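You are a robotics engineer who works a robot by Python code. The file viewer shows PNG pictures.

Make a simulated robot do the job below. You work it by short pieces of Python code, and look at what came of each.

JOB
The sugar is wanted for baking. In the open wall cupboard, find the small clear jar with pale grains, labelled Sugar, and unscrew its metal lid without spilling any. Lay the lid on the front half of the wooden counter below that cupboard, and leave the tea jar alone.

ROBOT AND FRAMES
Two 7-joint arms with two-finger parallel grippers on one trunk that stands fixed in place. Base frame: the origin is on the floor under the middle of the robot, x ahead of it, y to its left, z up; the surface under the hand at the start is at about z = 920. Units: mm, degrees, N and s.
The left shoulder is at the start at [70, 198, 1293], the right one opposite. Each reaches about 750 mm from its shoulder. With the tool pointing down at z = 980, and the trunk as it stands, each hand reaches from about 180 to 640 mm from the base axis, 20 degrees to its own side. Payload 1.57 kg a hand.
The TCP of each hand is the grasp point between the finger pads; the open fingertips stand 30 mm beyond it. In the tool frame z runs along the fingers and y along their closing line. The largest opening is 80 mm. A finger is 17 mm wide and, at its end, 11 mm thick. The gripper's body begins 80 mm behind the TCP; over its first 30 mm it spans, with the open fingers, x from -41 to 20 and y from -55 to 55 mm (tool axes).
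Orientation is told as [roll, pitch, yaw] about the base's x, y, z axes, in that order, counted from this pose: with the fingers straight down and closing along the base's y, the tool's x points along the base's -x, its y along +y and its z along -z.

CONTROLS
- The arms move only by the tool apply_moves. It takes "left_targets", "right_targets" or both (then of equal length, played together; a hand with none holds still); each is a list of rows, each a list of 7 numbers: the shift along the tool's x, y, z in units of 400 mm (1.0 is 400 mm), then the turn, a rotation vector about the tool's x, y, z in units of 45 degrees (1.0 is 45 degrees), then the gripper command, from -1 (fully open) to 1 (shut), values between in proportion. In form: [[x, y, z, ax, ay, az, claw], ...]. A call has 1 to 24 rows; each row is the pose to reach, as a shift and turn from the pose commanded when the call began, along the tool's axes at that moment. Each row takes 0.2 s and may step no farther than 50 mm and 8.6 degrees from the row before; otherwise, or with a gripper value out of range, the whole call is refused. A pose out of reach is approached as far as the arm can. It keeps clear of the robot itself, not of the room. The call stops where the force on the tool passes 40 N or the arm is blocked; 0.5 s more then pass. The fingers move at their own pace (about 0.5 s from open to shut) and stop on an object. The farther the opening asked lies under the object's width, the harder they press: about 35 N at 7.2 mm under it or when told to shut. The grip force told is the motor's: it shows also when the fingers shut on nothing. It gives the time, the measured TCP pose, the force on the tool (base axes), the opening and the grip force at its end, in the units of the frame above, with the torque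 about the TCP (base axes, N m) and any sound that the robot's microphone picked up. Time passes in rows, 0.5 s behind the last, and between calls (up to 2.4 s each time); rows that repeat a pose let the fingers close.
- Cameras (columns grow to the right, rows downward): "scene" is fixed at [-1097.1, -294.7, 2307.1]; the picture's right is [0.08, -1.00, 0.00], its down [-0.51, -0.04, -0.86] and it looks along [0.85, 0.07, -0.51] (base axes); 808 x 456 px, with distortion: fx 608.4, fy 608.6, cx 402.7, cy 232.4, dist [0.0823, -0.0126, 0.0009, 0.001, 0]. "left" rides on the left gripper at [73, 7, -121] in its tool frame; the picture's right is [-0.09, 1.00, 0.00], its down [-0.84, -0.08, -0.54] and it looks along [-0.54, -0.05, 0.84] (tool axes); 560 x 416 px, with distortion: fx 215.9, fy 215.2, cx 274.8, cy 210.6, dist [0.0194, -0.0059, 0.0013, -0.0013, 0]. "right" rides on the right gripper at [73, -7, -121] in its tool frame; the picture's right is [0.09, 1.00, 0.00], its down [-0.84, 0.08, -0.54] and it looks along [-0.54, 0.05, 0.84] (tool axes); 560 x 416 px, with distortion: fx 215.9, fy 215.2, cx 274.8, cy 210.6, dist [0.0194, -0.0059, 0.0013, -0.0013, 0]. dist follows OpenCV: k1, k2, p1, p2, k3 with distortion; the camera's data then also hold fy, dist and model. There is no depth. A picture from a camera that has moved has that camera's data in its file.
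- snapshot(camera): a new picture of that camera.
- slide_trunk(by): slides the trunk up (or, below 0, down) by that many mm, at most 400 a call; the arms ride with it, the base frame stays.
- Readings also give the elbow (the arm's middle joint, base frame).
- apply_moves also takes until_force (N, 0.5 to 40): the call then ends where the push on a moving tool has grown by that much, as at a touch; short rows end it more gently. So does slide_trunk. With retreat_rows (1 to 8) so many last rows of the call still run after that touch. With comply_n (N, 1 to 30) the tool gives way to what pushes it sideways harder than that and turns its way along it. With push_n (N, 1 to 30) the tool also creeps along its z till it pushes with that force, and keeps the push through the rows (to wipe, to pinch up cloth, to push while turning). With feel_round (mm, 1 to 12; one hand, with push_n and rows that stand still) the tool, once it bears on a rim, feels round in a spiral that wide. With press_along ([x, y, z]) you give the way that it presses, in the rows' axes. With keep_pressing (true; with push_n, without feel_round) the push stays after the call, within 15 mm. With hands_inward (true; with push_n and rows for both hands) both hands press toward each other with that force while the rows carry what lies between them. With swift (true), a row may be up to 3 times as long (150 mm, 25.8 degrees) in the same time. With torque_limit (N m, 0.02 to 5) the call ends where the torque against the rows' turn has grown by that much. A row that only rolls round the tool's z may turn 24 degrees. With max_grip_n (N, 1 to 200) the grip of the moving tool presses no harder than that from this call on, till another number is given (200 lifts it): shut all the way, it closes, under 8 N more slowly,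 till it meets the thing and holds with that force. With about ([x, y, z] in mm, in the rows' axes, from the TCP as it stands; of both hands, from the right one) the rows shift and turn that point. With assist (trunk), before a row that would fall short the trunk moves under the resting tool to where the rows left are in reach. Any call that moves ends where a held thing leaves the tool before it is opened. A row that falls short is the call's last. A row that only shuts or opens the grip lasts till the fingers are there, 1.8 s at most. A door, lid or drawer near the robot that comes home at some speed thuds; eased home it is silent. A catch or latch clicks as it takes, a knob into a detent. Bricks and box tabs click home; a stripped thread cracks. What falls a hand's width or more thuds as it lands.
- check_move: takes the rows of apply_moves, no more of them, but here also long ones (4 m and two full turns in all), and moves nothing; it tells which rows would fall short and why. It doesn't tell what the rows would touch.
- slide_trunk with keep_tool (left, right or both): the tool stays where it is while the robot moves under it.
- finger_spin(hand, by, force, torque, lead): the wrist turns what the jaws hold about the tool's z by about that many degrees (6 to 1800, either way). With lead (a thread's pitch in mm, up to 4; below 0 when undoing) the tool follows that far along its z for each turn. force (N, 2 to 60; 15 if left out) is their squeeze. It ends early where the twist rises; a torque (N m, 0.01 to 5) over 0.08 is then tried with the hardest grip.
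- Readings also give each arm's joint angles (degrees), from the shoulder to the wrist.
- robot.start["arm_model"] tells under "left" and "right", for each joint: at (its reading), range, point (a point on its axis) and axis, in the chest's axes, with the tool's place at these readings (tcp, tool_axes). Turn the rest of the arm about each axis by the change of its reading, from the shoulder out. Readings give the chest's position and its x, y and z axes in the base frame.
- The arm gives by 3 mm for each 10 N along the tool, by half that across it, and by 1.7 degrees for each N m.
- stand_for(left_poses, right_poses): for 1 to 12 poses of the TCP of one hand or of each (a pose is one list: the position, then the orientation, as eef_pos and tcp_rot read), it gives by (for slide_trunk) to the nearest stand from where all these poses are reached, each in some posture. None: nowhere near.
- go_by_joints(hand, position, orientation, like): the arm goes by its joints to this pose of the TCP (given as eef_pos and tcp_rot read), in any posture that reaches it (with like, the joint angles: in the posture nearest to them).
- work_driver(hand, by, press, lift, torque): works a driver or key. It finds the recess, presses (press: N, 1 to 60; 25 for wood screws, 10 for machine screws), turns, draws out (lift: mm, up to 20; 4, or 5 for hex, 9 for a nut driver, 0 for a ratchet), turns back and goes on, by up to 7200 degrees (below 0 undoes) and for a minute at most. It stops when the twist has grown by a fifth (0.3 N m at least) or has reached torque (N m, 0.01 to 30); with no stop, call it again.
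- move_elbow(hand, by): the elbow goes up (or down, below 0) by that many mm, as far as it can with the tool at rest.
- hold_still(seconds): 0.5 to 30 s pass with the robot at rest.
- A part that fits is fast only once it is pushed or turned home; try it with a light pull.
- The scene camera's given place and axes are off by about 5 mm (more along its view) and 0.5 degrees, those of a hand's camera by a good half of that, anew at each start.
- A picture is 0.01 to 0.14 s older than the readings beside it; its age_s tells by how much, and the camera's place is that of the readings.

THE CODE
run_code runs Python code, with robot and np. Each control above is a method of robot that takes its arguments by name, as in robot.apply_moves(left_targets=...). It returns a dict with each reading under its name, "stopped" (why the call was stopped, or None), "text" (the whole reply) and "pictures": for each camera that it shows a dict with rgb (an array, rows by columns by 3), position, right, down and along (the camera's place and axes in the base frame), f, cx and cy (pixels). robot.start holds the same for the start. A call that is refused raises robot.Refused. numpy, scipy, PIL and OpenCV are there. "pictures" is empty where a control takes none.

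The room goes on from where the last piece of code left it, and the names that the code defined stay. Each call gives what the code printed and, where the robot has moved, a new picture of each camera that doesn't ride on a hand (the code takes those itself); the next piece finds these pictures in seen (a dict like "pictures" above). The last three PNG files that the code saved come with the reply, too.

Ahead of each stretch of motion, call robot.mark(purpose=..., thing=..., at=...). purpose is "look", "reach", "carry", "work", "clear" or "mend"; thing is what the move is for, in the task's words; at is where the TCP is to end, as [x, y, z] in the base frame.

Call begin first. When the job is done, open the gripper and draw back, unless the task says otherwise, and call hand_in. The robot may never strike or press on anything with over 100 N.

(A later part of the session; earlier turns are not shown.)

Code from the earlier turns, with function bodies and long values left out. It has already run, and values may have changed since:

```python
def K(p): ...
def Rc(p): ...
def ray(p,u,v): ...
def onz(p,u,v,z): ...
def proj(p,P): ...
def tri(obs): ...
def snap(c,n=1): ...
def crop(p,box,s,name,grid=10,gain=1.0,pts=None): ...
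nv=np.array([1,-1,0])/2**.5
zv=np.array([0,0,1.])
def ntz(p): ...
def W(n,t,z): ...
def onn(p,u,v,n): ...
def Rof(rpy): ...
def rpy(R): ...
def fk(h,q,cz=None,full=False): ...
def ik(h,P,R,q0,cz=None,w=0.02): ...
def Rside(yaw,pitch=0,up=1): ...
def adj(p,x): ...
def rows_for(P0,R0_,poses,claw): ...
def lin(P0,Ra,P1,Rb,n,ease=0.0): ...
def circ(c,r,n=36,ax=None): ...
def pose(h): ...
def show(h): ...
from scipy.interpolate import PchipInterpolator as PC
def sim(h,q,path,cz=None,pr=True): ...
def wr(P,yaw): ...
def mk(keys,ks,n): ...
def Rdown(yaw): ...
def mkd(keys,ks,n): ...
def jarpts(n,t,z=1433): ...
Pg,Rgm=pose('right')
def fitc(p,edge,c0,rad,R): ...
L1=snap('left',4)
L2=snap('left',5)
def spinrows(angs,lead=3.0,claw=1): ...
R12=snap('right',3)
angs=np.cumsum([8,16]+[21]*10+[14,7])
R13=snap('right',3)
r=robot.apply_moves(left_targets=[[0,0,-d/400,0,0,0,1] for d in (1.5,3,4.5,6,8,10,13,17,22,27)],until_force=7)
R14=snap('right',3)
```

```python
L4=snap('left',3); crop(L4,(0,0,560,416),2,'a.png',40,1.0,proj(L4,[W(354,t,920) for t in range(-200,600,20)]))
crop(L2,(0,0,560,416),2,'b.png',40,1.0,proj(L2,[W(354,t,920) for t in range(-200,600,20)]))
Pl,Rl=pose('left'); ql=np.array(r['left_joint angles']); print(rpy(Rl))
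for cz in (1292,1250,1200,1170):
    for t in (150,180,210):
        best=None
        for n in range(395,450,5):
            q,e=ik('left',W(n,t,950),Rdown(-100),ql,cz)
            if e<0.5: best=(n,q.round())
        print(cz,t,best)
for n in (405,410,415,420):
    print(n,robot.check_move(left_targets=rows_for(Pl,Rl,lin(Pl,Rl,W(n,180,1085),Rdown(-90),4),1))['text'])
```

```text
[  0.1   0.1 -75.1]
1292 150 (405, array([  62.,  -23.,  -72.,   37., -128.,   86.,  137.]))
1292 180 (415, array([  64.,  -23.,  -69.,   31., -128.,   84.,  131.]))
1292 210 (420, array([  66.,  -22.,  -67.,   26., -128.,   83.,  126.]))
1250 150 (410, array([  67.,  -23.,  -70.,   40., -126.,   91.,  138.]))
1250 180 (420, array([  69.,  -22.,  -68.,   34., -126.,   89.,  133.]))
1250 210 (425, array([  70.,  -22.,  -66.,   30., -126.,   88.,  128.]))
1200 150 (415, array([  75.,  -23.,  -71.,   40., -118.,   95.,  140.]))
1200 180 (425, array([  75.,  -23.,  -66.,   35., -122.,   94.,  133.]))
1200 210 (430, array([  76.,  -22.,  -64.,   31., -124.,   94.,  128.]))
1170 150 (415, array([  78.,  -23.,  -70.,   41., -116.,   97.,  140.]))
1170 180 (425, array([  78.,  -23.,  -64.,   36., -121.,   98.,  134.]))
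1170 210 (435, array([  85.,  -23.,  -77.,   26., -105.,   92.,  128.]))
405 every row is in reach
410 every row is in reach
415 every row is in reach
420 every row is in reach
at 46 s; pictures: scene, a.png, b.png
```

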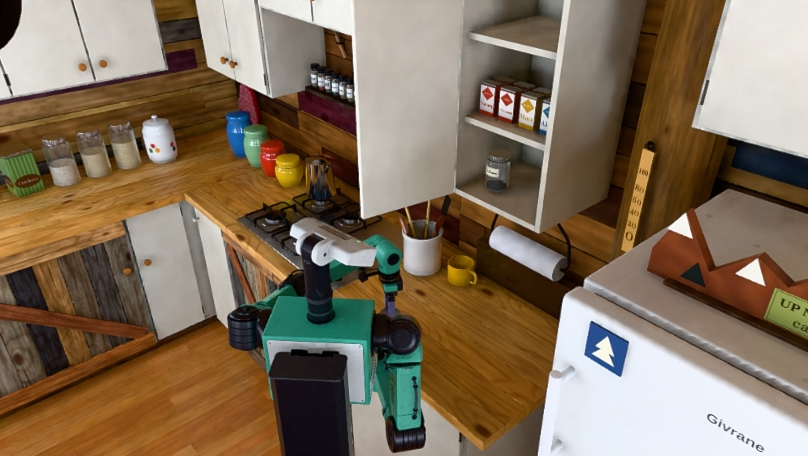

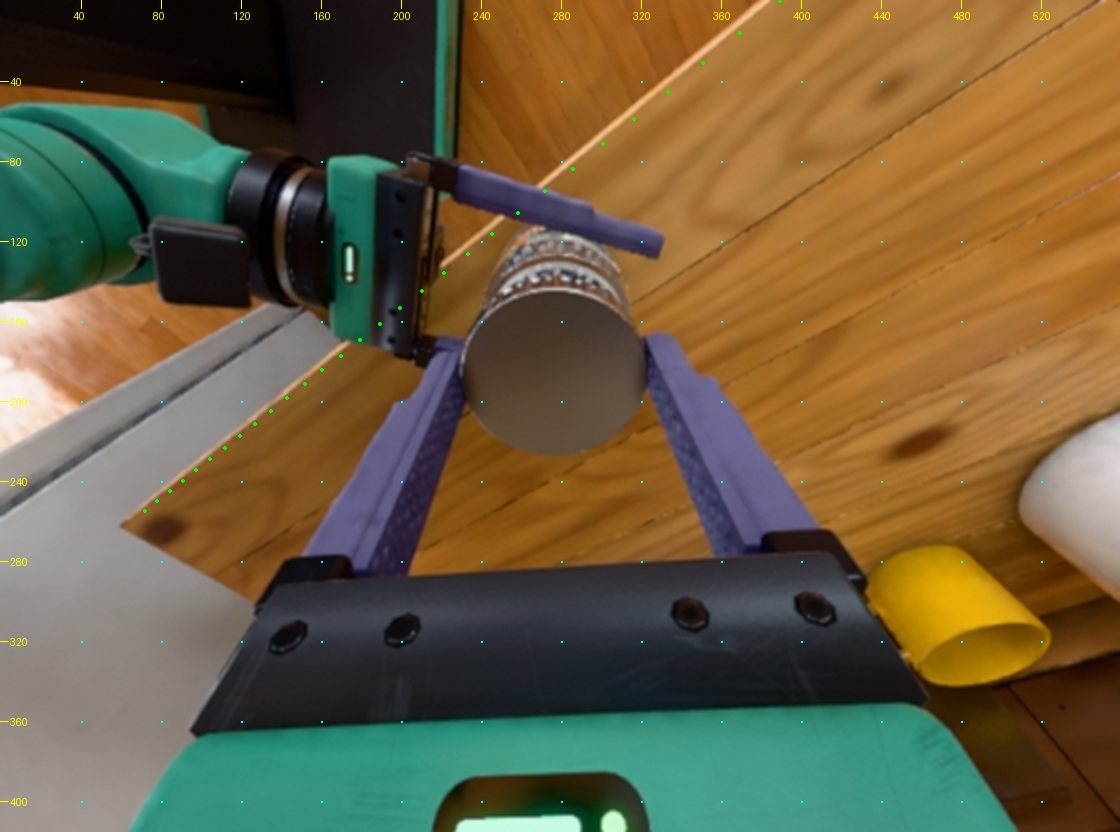

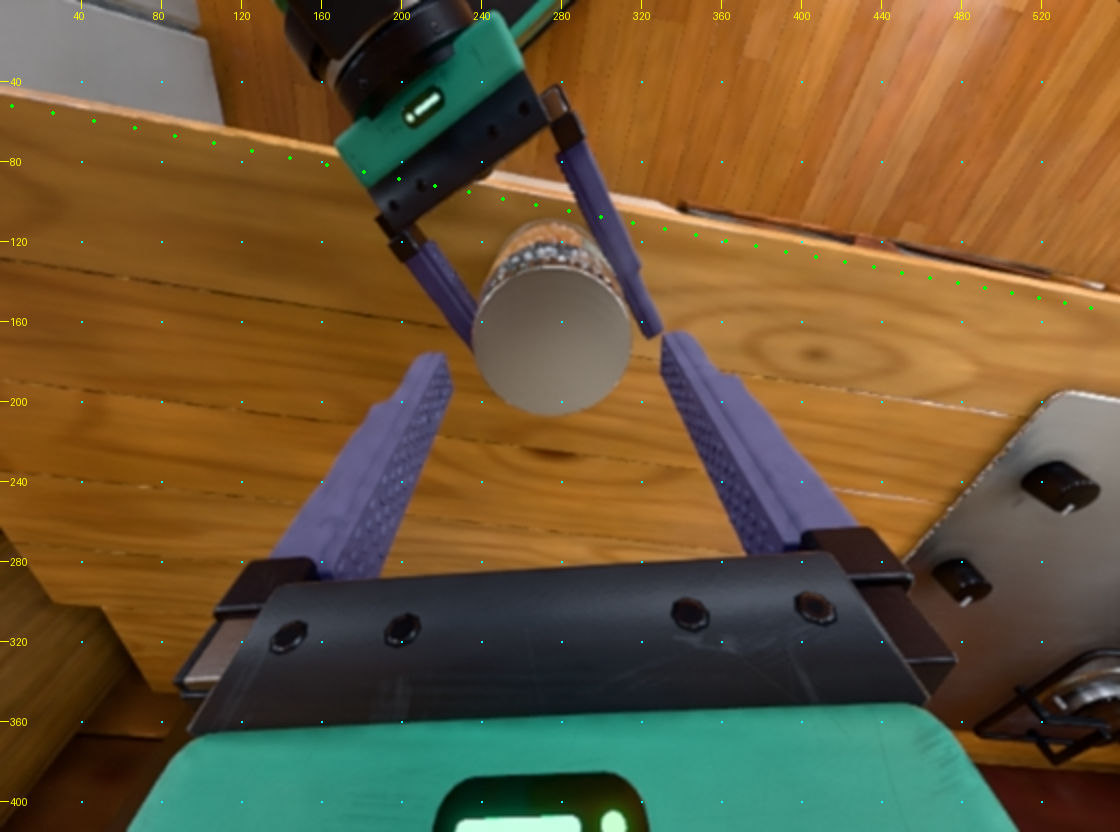

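```python
Pr,Rr=pose('right'); Pl,Rl=pose('left')
N=18
pR=mk([np.r_[wr(Pr,-5.3),-5.3],[236,-116,984,-7],[245,-170,1000,-27],[262,-212,1048,-41.5],[262,-215,1050,-42]],[0,1,6,11,12],12)
pR+= [pR[-1]]*(N-12)
LP=W(415,190,961)
pL=[(Pl,Rl)]*8+lin(Pl,Rl,LP,Rdown(-85),10,0.8)
rr=rows_for(Pr,Rr,pR,1); rl=rows_for(Pl,Rl,pL,1)
c=robot.check_move(left_targets=rl,right_targets=rr)['text'];print(c); assert 'every row' in c
robot.mark(purpose='carry',thing='metal lid of the sugar jar',at=[float(v) for v in W(415,190,950)])
r=robot.apply_moves(left_targets=rl,right_targets=rr); show('left');show('right')
L5=snap('left',3); crop(L5,(0,0,560,416),2,'a.png',40,1.0)
R15=snap('right',3); crop(R15,(0,0,560,416),2,'b.png',40,1.0)
print(tri([(L2,277,225.5),(L1,175,270)]) if 0 else '')
```

```text
every row is in reach
left stopped None ntz [416.5 189.8 961.2] xyz [ 428.7 -160.3  961.2] F [-0.1, -0.8, 0.4] M [0.03, -0.02, 0.01] gap 66.8 35.0 q [65.4, -20.5, -69.6, 34.6, -126.7, 85.9, 147.0] el [277.4, 89.8, 1206.1] chest [2.8, -1.9, 1292.0]
   x [-0.766, 0.643, -0.002] z [0.004, 0.002, -1.0] []
right stopped None ntz [ 548.6   45.3 1051.8] xyz [ 420.  -355.9 1051.8] F [0.7, -0.3, -3.3] M [-0.06, -0.01, -0.02] gap 70.3 35.0 q [-31.2, -0.5, 7.7, 134.6, 111.5, 37.6, 67.7] el [-34.3, -199.7, 1062.1] chest [2.8, -1.9, 1292.0]
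   x [-0.001, -0.001, 1.0] z [0.998, 0.061, 0.002] []
at 51 s; pictures: scene, a.png, b.png
```

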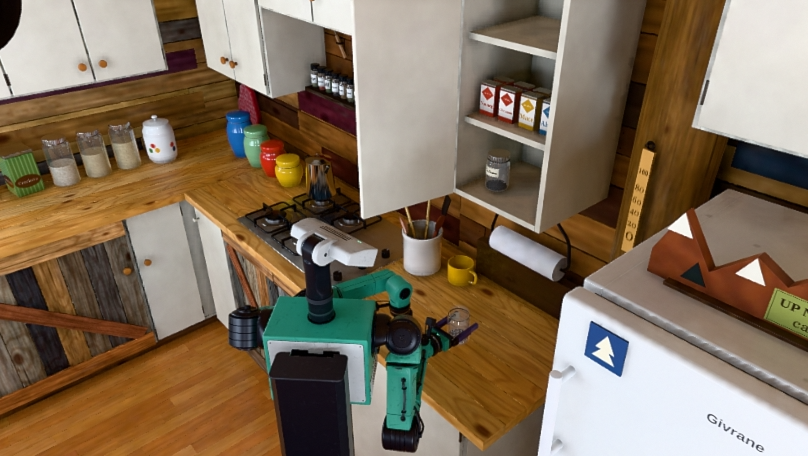

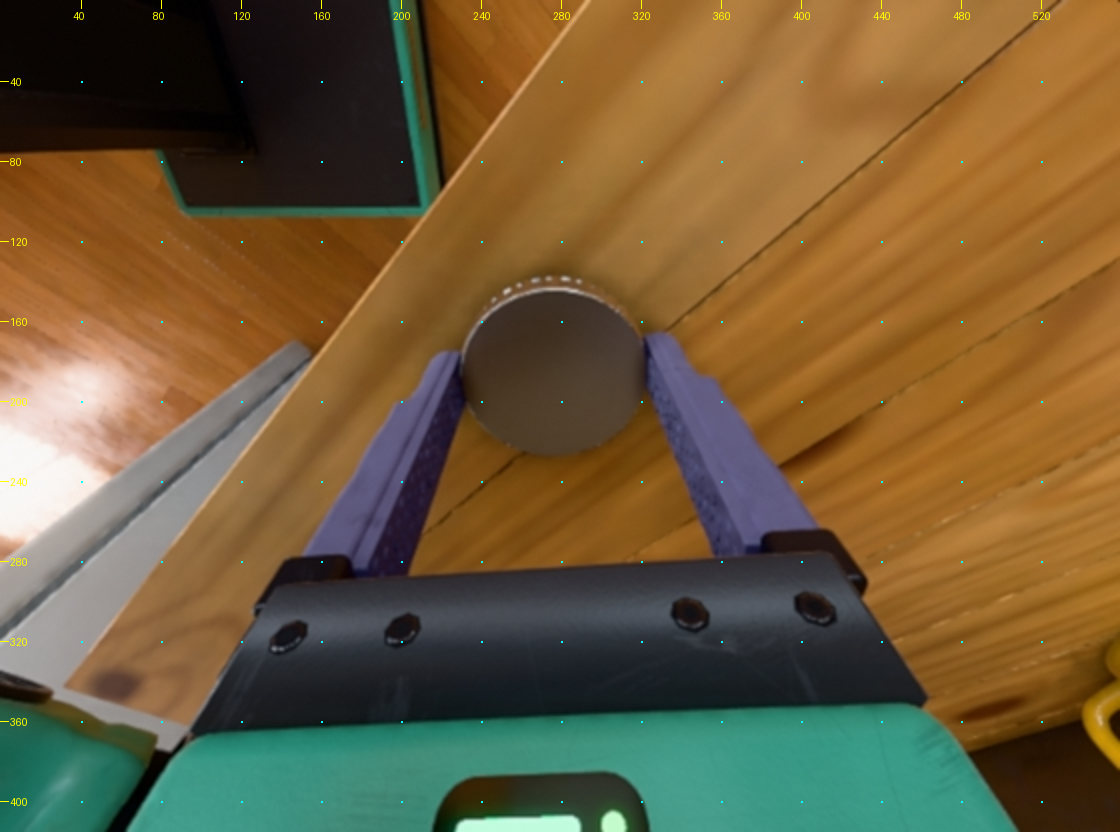

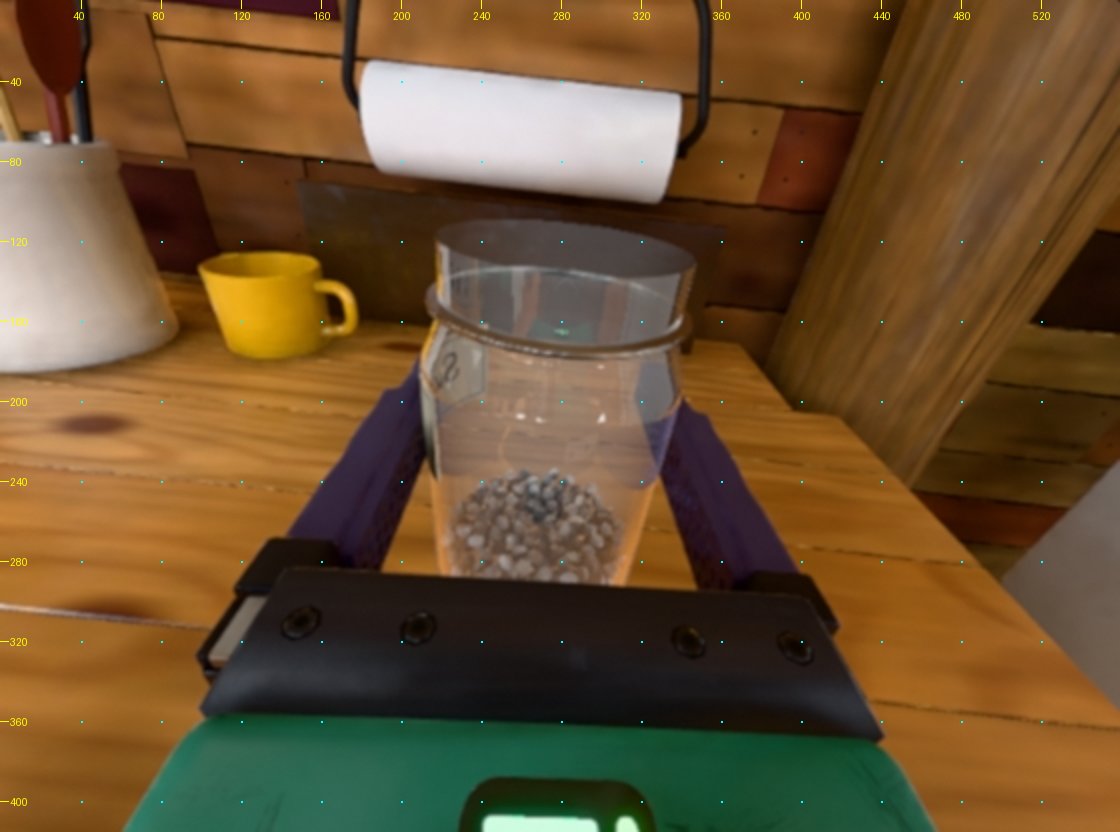

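```python
r=robot.apply_moves(left_targets=[[0,0,d/400,0,0,0,1] for d in (3,6,8,10,11.5,13,14.5,16,17.5,19)],until_force=3); show('left')
```

```text
left stopped stopped in row 7 (left hand): the force on the tool changed by as much as was asked; the commanded pose now lies on the row's line, as far along as the tool got ntz [416.3 190.8 950.3] xyz [ 429.3 -159.5  950.3] F [0.0, 0.8, -0.1] M [0.01, -0.02, 0.02] gap 66.8 34.6 q [70.4, -20.8, -85.9, 30.5, -108.8, 79.6, 147.4] el [280.8, 84.5, 1219.0] chest [2.7, -1.6, 1292.8]
   x [-0.766, 0.643, -0.005] z [0.003, -0.005, -1.0] []
at 54 s; pictures: scene
```

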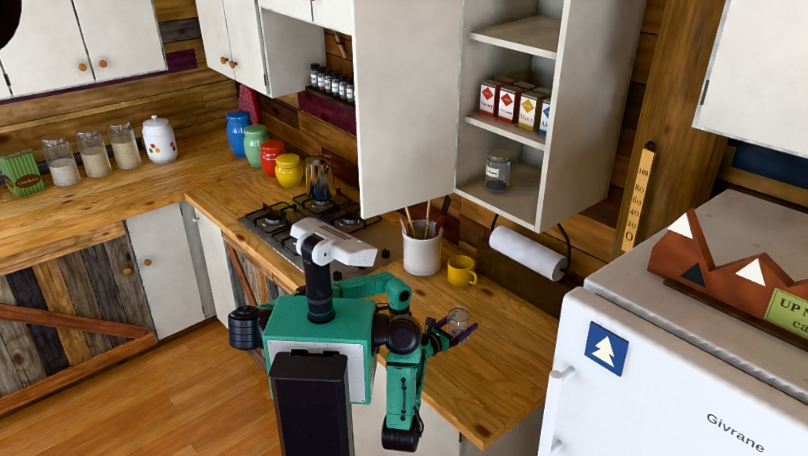

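```python
Pl,Rl=pose('left')
pL=[(Pl,Rl)]+mkd([np.r_[Pl,-85],np.r_[Pl+[0,0,8],-85],np.r_[Pl+[0,1,45],-85],[420,-60,1065,-78],[410,45,1089,-70],[410,55,1090,-70]],[0,1,3,7,11,12],12)
rl=rows_for(Pl,Rl,pL,-1)
c=robot.check_move(left_targets=rl)['text'];print(c); assert 'every row' in c
robot.mark(purpose='clear',thing='metal lid of the sugar jar',at=[410.,55.,1090.])
r=robot.apply_moves(left_targets=rl); show('left');show('right')
L6=snap('left',3); crop(L6,(0,0,560,416),2,'a.png',40,1.0)
Pr,Rr=pose('right')
keysB=[np.r_[wr(Pr,-41.5),-41.5],[266,-213,1058,-42],[310,-185,1160,-45],[334,-180,1320,-45],np.r_[wr(W(588,38,1474),-45),-45],np.r_[wr(W(612,8,1505),-45),-45],np.r_[wr(W(622,4,1508),-45),-45]]
pB=mk(keysB,[0,1,6,13,20,23,24],24)
rb=rows_for(Pr,Rr,pB,1); print(robot.check_move(right_targets=rb)['text'])
```

```text
every row is in reach
left stopped None ntz [ 250.   327.2 1092.3] xyz [ 408.2   54.6 1092.3] F [-0.3, 0.3, 0.0] M [0.01, -0.02, 0.0] gap 80.1 0.0 q [80.3, 33.7, -76.5, 95.2, -97.5, 98.8, 170.0] el [291.2, 312.0, 1262.3] chest [2.3, -0.3, 1293.0]
   x [-0.906, 0.424, 0.003] z [-0.002, 0.003, -1.0] []
right stopped None ntz [ 547.8   46.6 1051.8] xyz [ 420.3 -354.4 1051.8] F [0.3, 0.6, -1.6] M [-0.02, -0.04, 0.02] gap 70.3 35.1 q [-31.1, -0.6, 7.7, 134.4, 111.4, 37.5, 68.0] el [-35.2, -199.9, 1066.6] chest [2.3, -0.3, 1293.0]
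   x [-0.005, -0.001, 1.0] z [0.998, 0.059, 0.005] []
every row is in reach
at 57 s; pictures: scene, a.png
```

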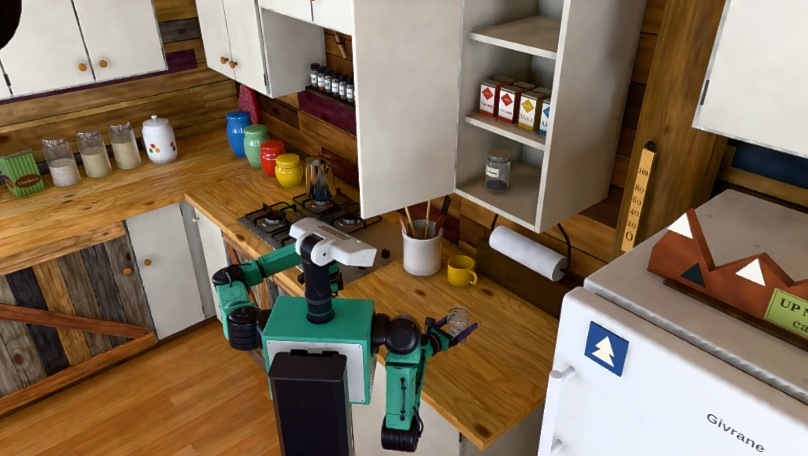

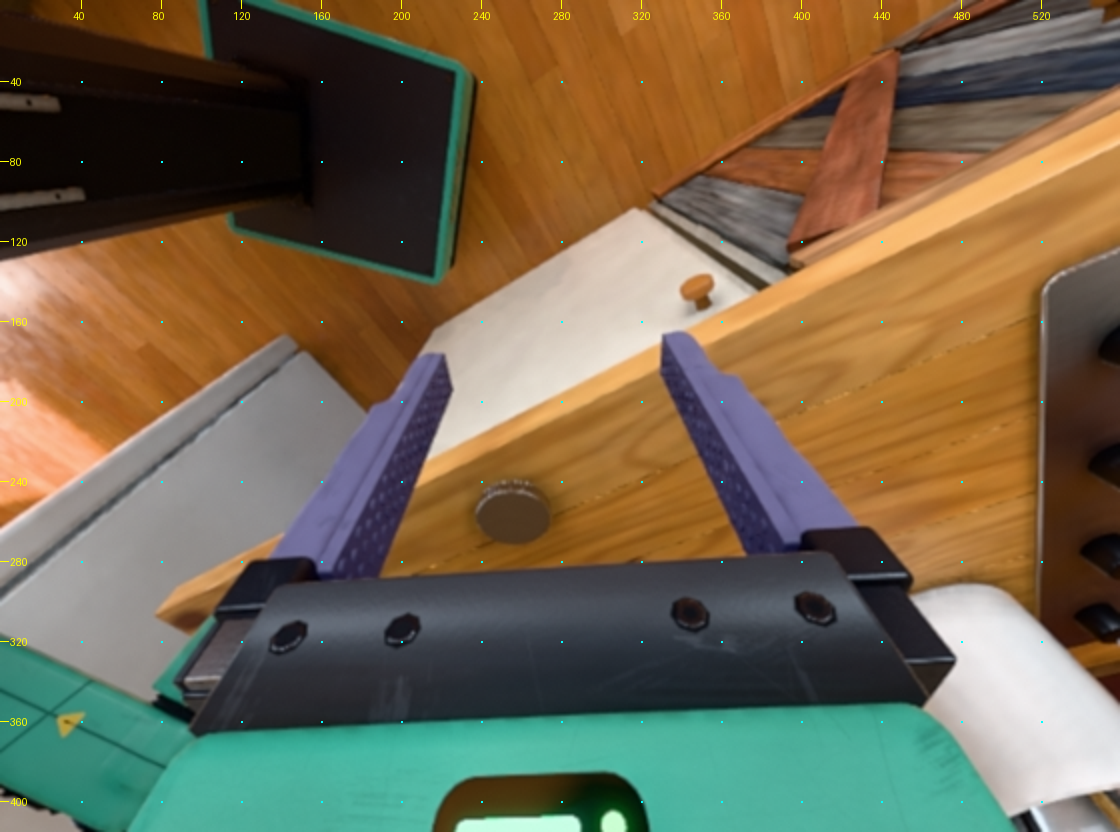

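```python
robot.mark(purpose='carry',thing='sugar jar',at=[float(v) for v in W(778,4,1485)])
r=robot.apply_moves(right_targets=rb); show('right')
P,R=pose('right')
if r['stopped'] is None and r['right_finger_gap']>68 and np.linalg.norm(P-W(622,4,1508))<8:
    f=PC([0,2,9,11,12],np.array([P,W(640,4,1508),W(762,4,1506),W(777,4,1498),W(778,4,1495)]))
    r=robot.apply_moves(right_targets=rows_for(P,R,[(f(i),lin(P,R,P,Rgm,12)[i-1][1]) for i in range(1,13)],1)); show('right')
R16=snap('right',3); crop(R16,(0,0,560,416),2,'b.png',40,1.2)
```

```text
right stopped None ntz [ 626.7    5.  1507.2] xyz [ 446.7 -439.6 1507.2] F [-0.9, 0.7, -2.8] M [-0.03, -0.04, 0.03] gap 70.3 34.8 q [67.5, 3.7, 26.2, 125.7, 151.6, 88.3, -24.8] el [308.1, -227.5, 1225.2] chest [5.0, -1.9, 1292.6]
   x [0.001, -0.003, 1.0] z [1.0, 0.0, -0.001] []
right stopped None ntz [ 774.6    3.  1495.1] xyz [ 549.9 -545.6 1495.1] F [-0.1, 0.0, -2.0] M [-0.05, -0.03, 0.03] gap 70.3 35.1 q [74.1, 12.2, 35.3, 91.0, 157.6, 63.1, -22.0] el [307.2, -268.5, 1249.1] chest [5.4, -2.2, 1292.6]
   x [0.01, 0.002, 1.0] z [1.0, -0.0, -0.01] []
at 66 s; pictures: scene, b.png
```

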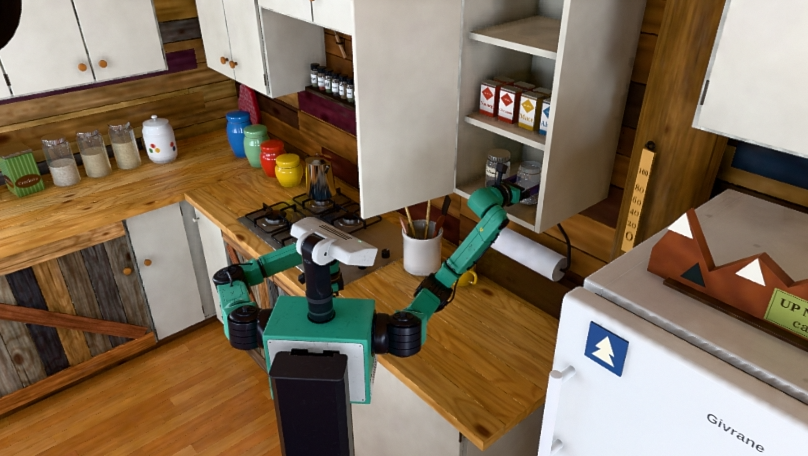

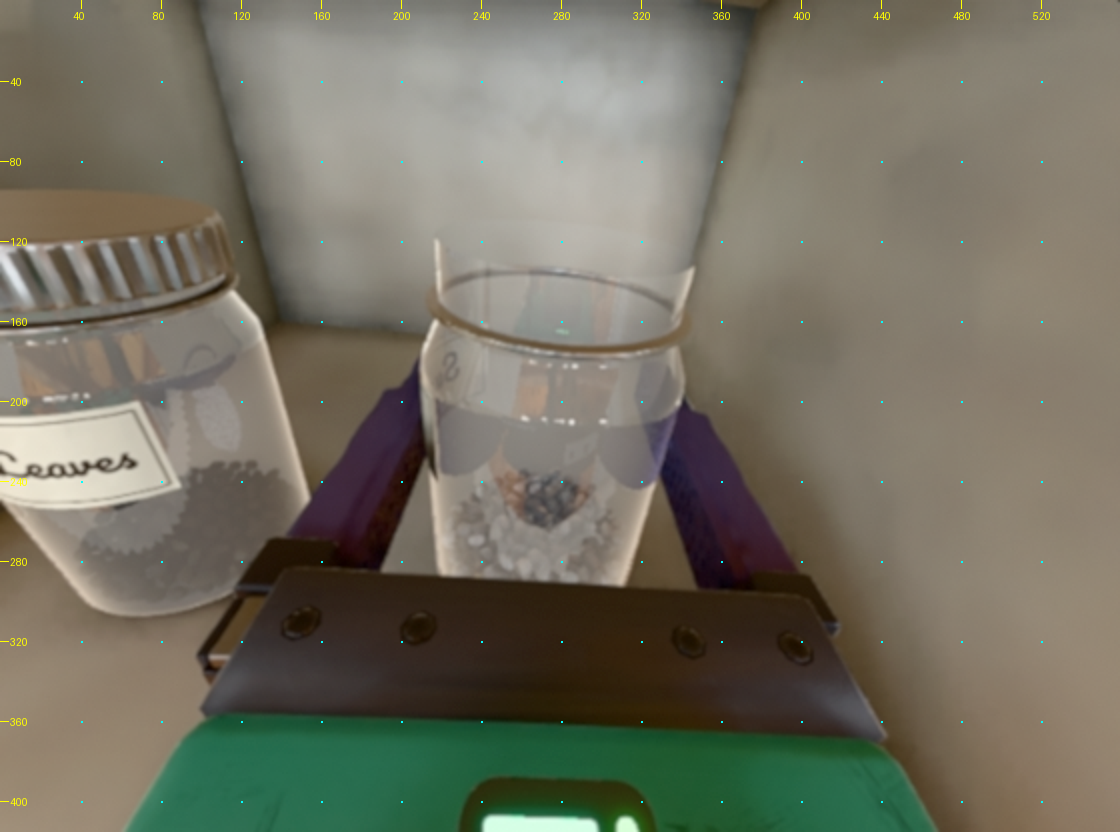

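```python
r=robot.apply_moves(right_targets=[[-d/400,0,0,0,0,0,1] for d in (3,5.5,7.5,9,10.5,12,13.5,15,16.5)],until_force=4); show('right')
R17=snap('right',3); crop(R17,(150,60,400,320),3,'b.png',20,1.2)
```

```text
right stopped stopped in row 7 (right hand): the force on the tool changed by as much as was asked; the commanded pose now lies on the row's line, as far along as the tool got ntz [ 774.2    2.2 1485.8] xyz [ 549.  -545.9 1485.8] F [0.8, 0.3, -0.3] M [-0.03, -0.08, -0.01] gap 70.3 34.8 q [72.2, 11.9, 36.1, 92.4, 158.6, 62.6, -22.3] el [306.6, -266.8, 1242.8] chest [4.7, -1.8, 1292.6]
   x [0.01, 0.002, 1.0] z [1.0, -0.0, -0.01] []
at 68 s; pictures: scene, b.png
```

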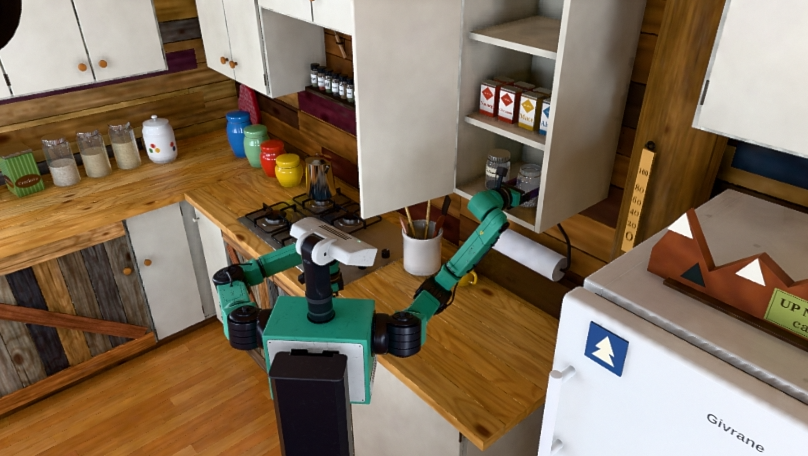

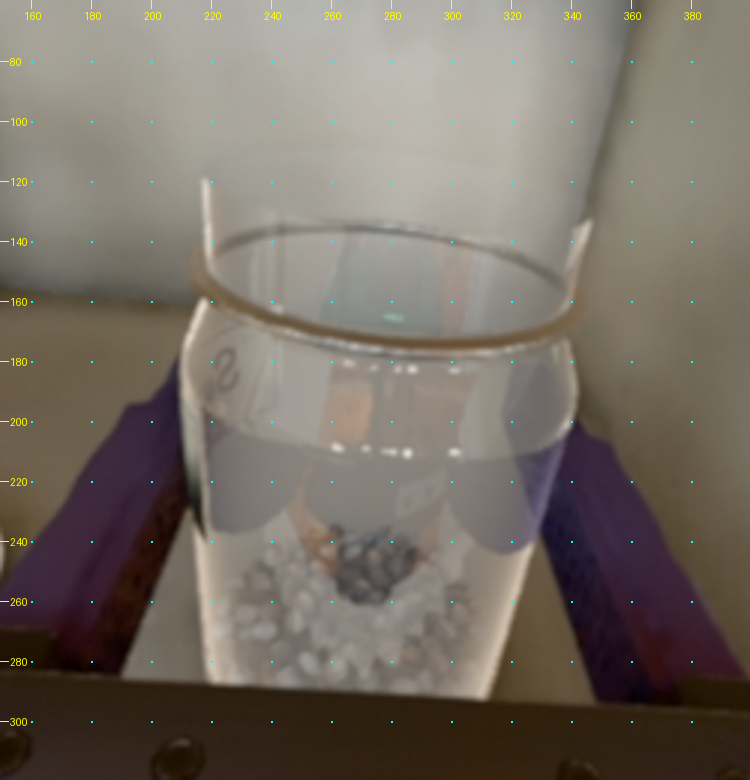

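```python
P,R=pose('right')
ds=[0,0,4,12,24,38,55,78,108,138,163,178,184]
path=[(P-nv*d+zv*min(d/8,10),R) for d in ds]
robot.mark(purpose='clear',thing='sugar jar',at=[float(v) for v in path[-1][0]])
r=robot.apply_moves(right_targets=rows_for(P,R,path,-1)); show('right')
R18=snap('right',4); crop(R18,(0,0,560,416),2,'a.png',0,1.2,proj(R18,np.r_[jarpts(773,4.3,1431)[:36],jarpts(773,133,1431)[:36]]))
L7=snap('left',4); crop(L7,(0,0,560,416),2,'b.png',0,1.0)
Se=snap('scene',6); crop(Se,(340,120,620,456),3,'c.png',0,1.2)
print('lid',ntz(onz(L7,256,257.5,933)))
```

```text
right stopped None ntz [ 591.1    3.7 1496.8] xyz [ 420.6 -415.4 1496.8] F [-0.2, -0.6, -0.6] M [0.0, 0.0, 0.0] gap 80.0 0.1 q [65.5, 0.5, 24.0, 133.9, 148.2, 93.4, -27.3] el [305.9, -211.9, 1213.7] chest [3.7, 0.6, 1293.3]
   x [0.012, 0.003, 1.0] z [1.0, -0.0, -0.012] []
lid [410.9 194.7 933. ]
at 72 s; pictures: scene, a.png, b.png, c.png
```

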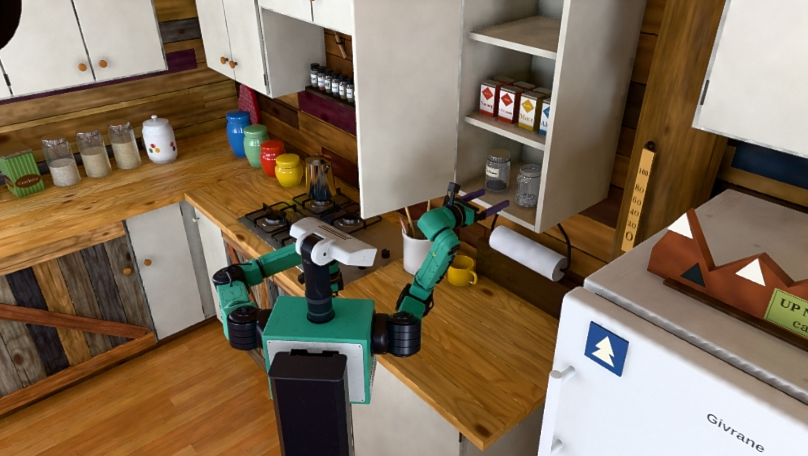

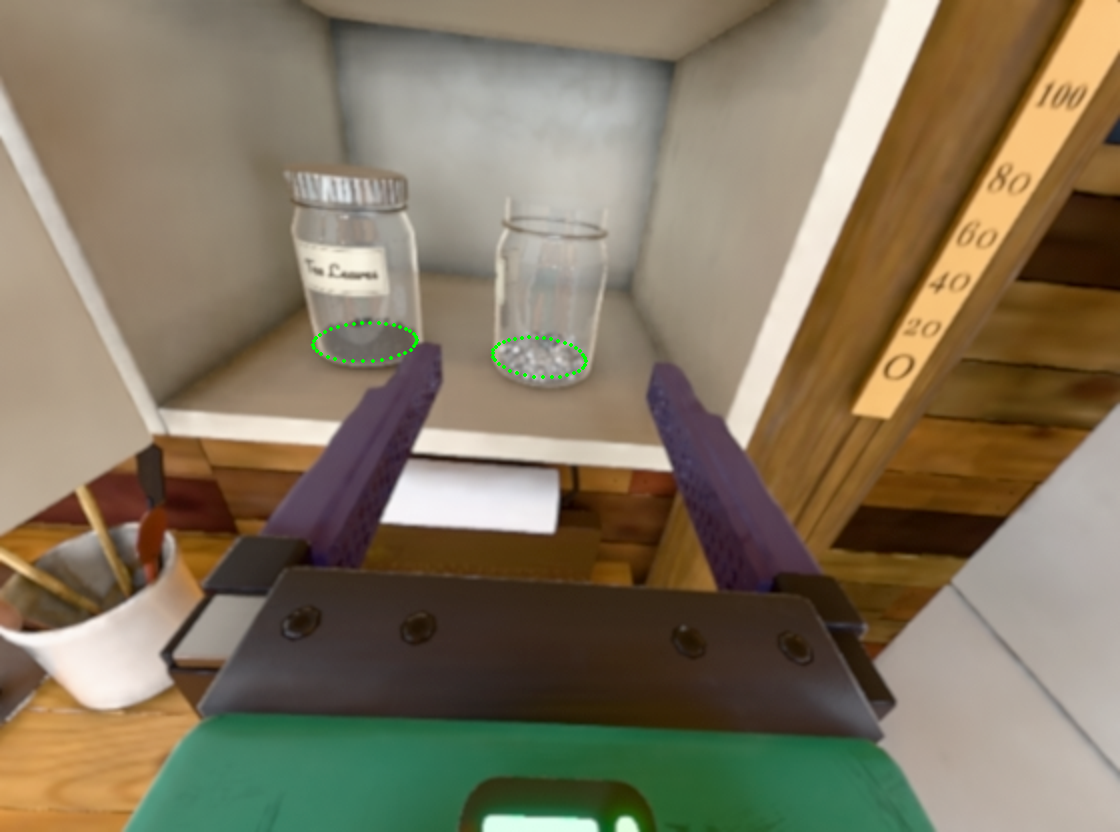

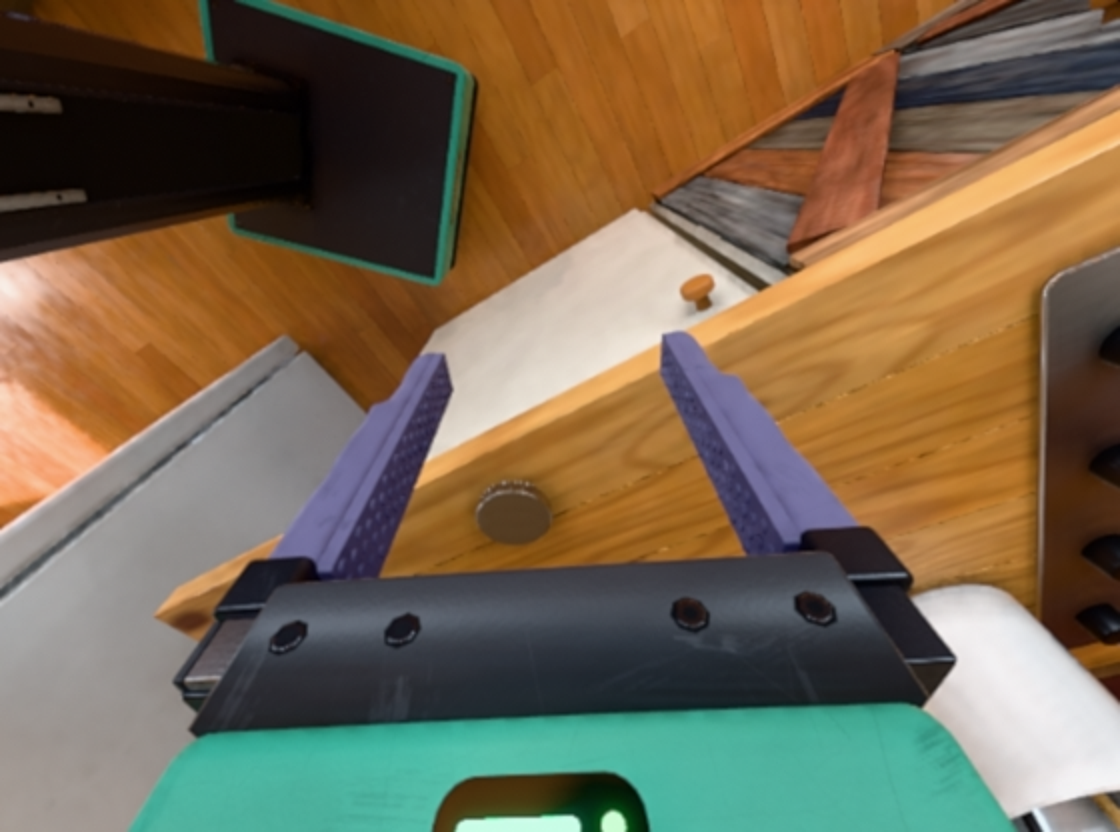

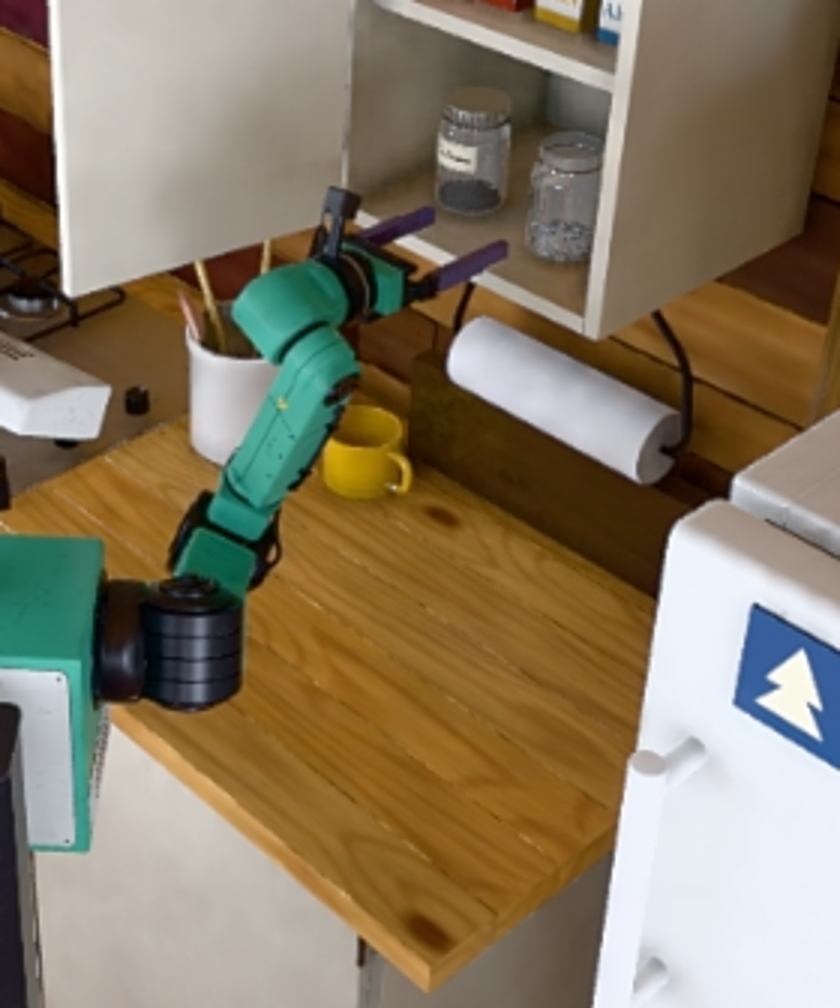

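Request:
hand_in()

```text
Handed in.
```

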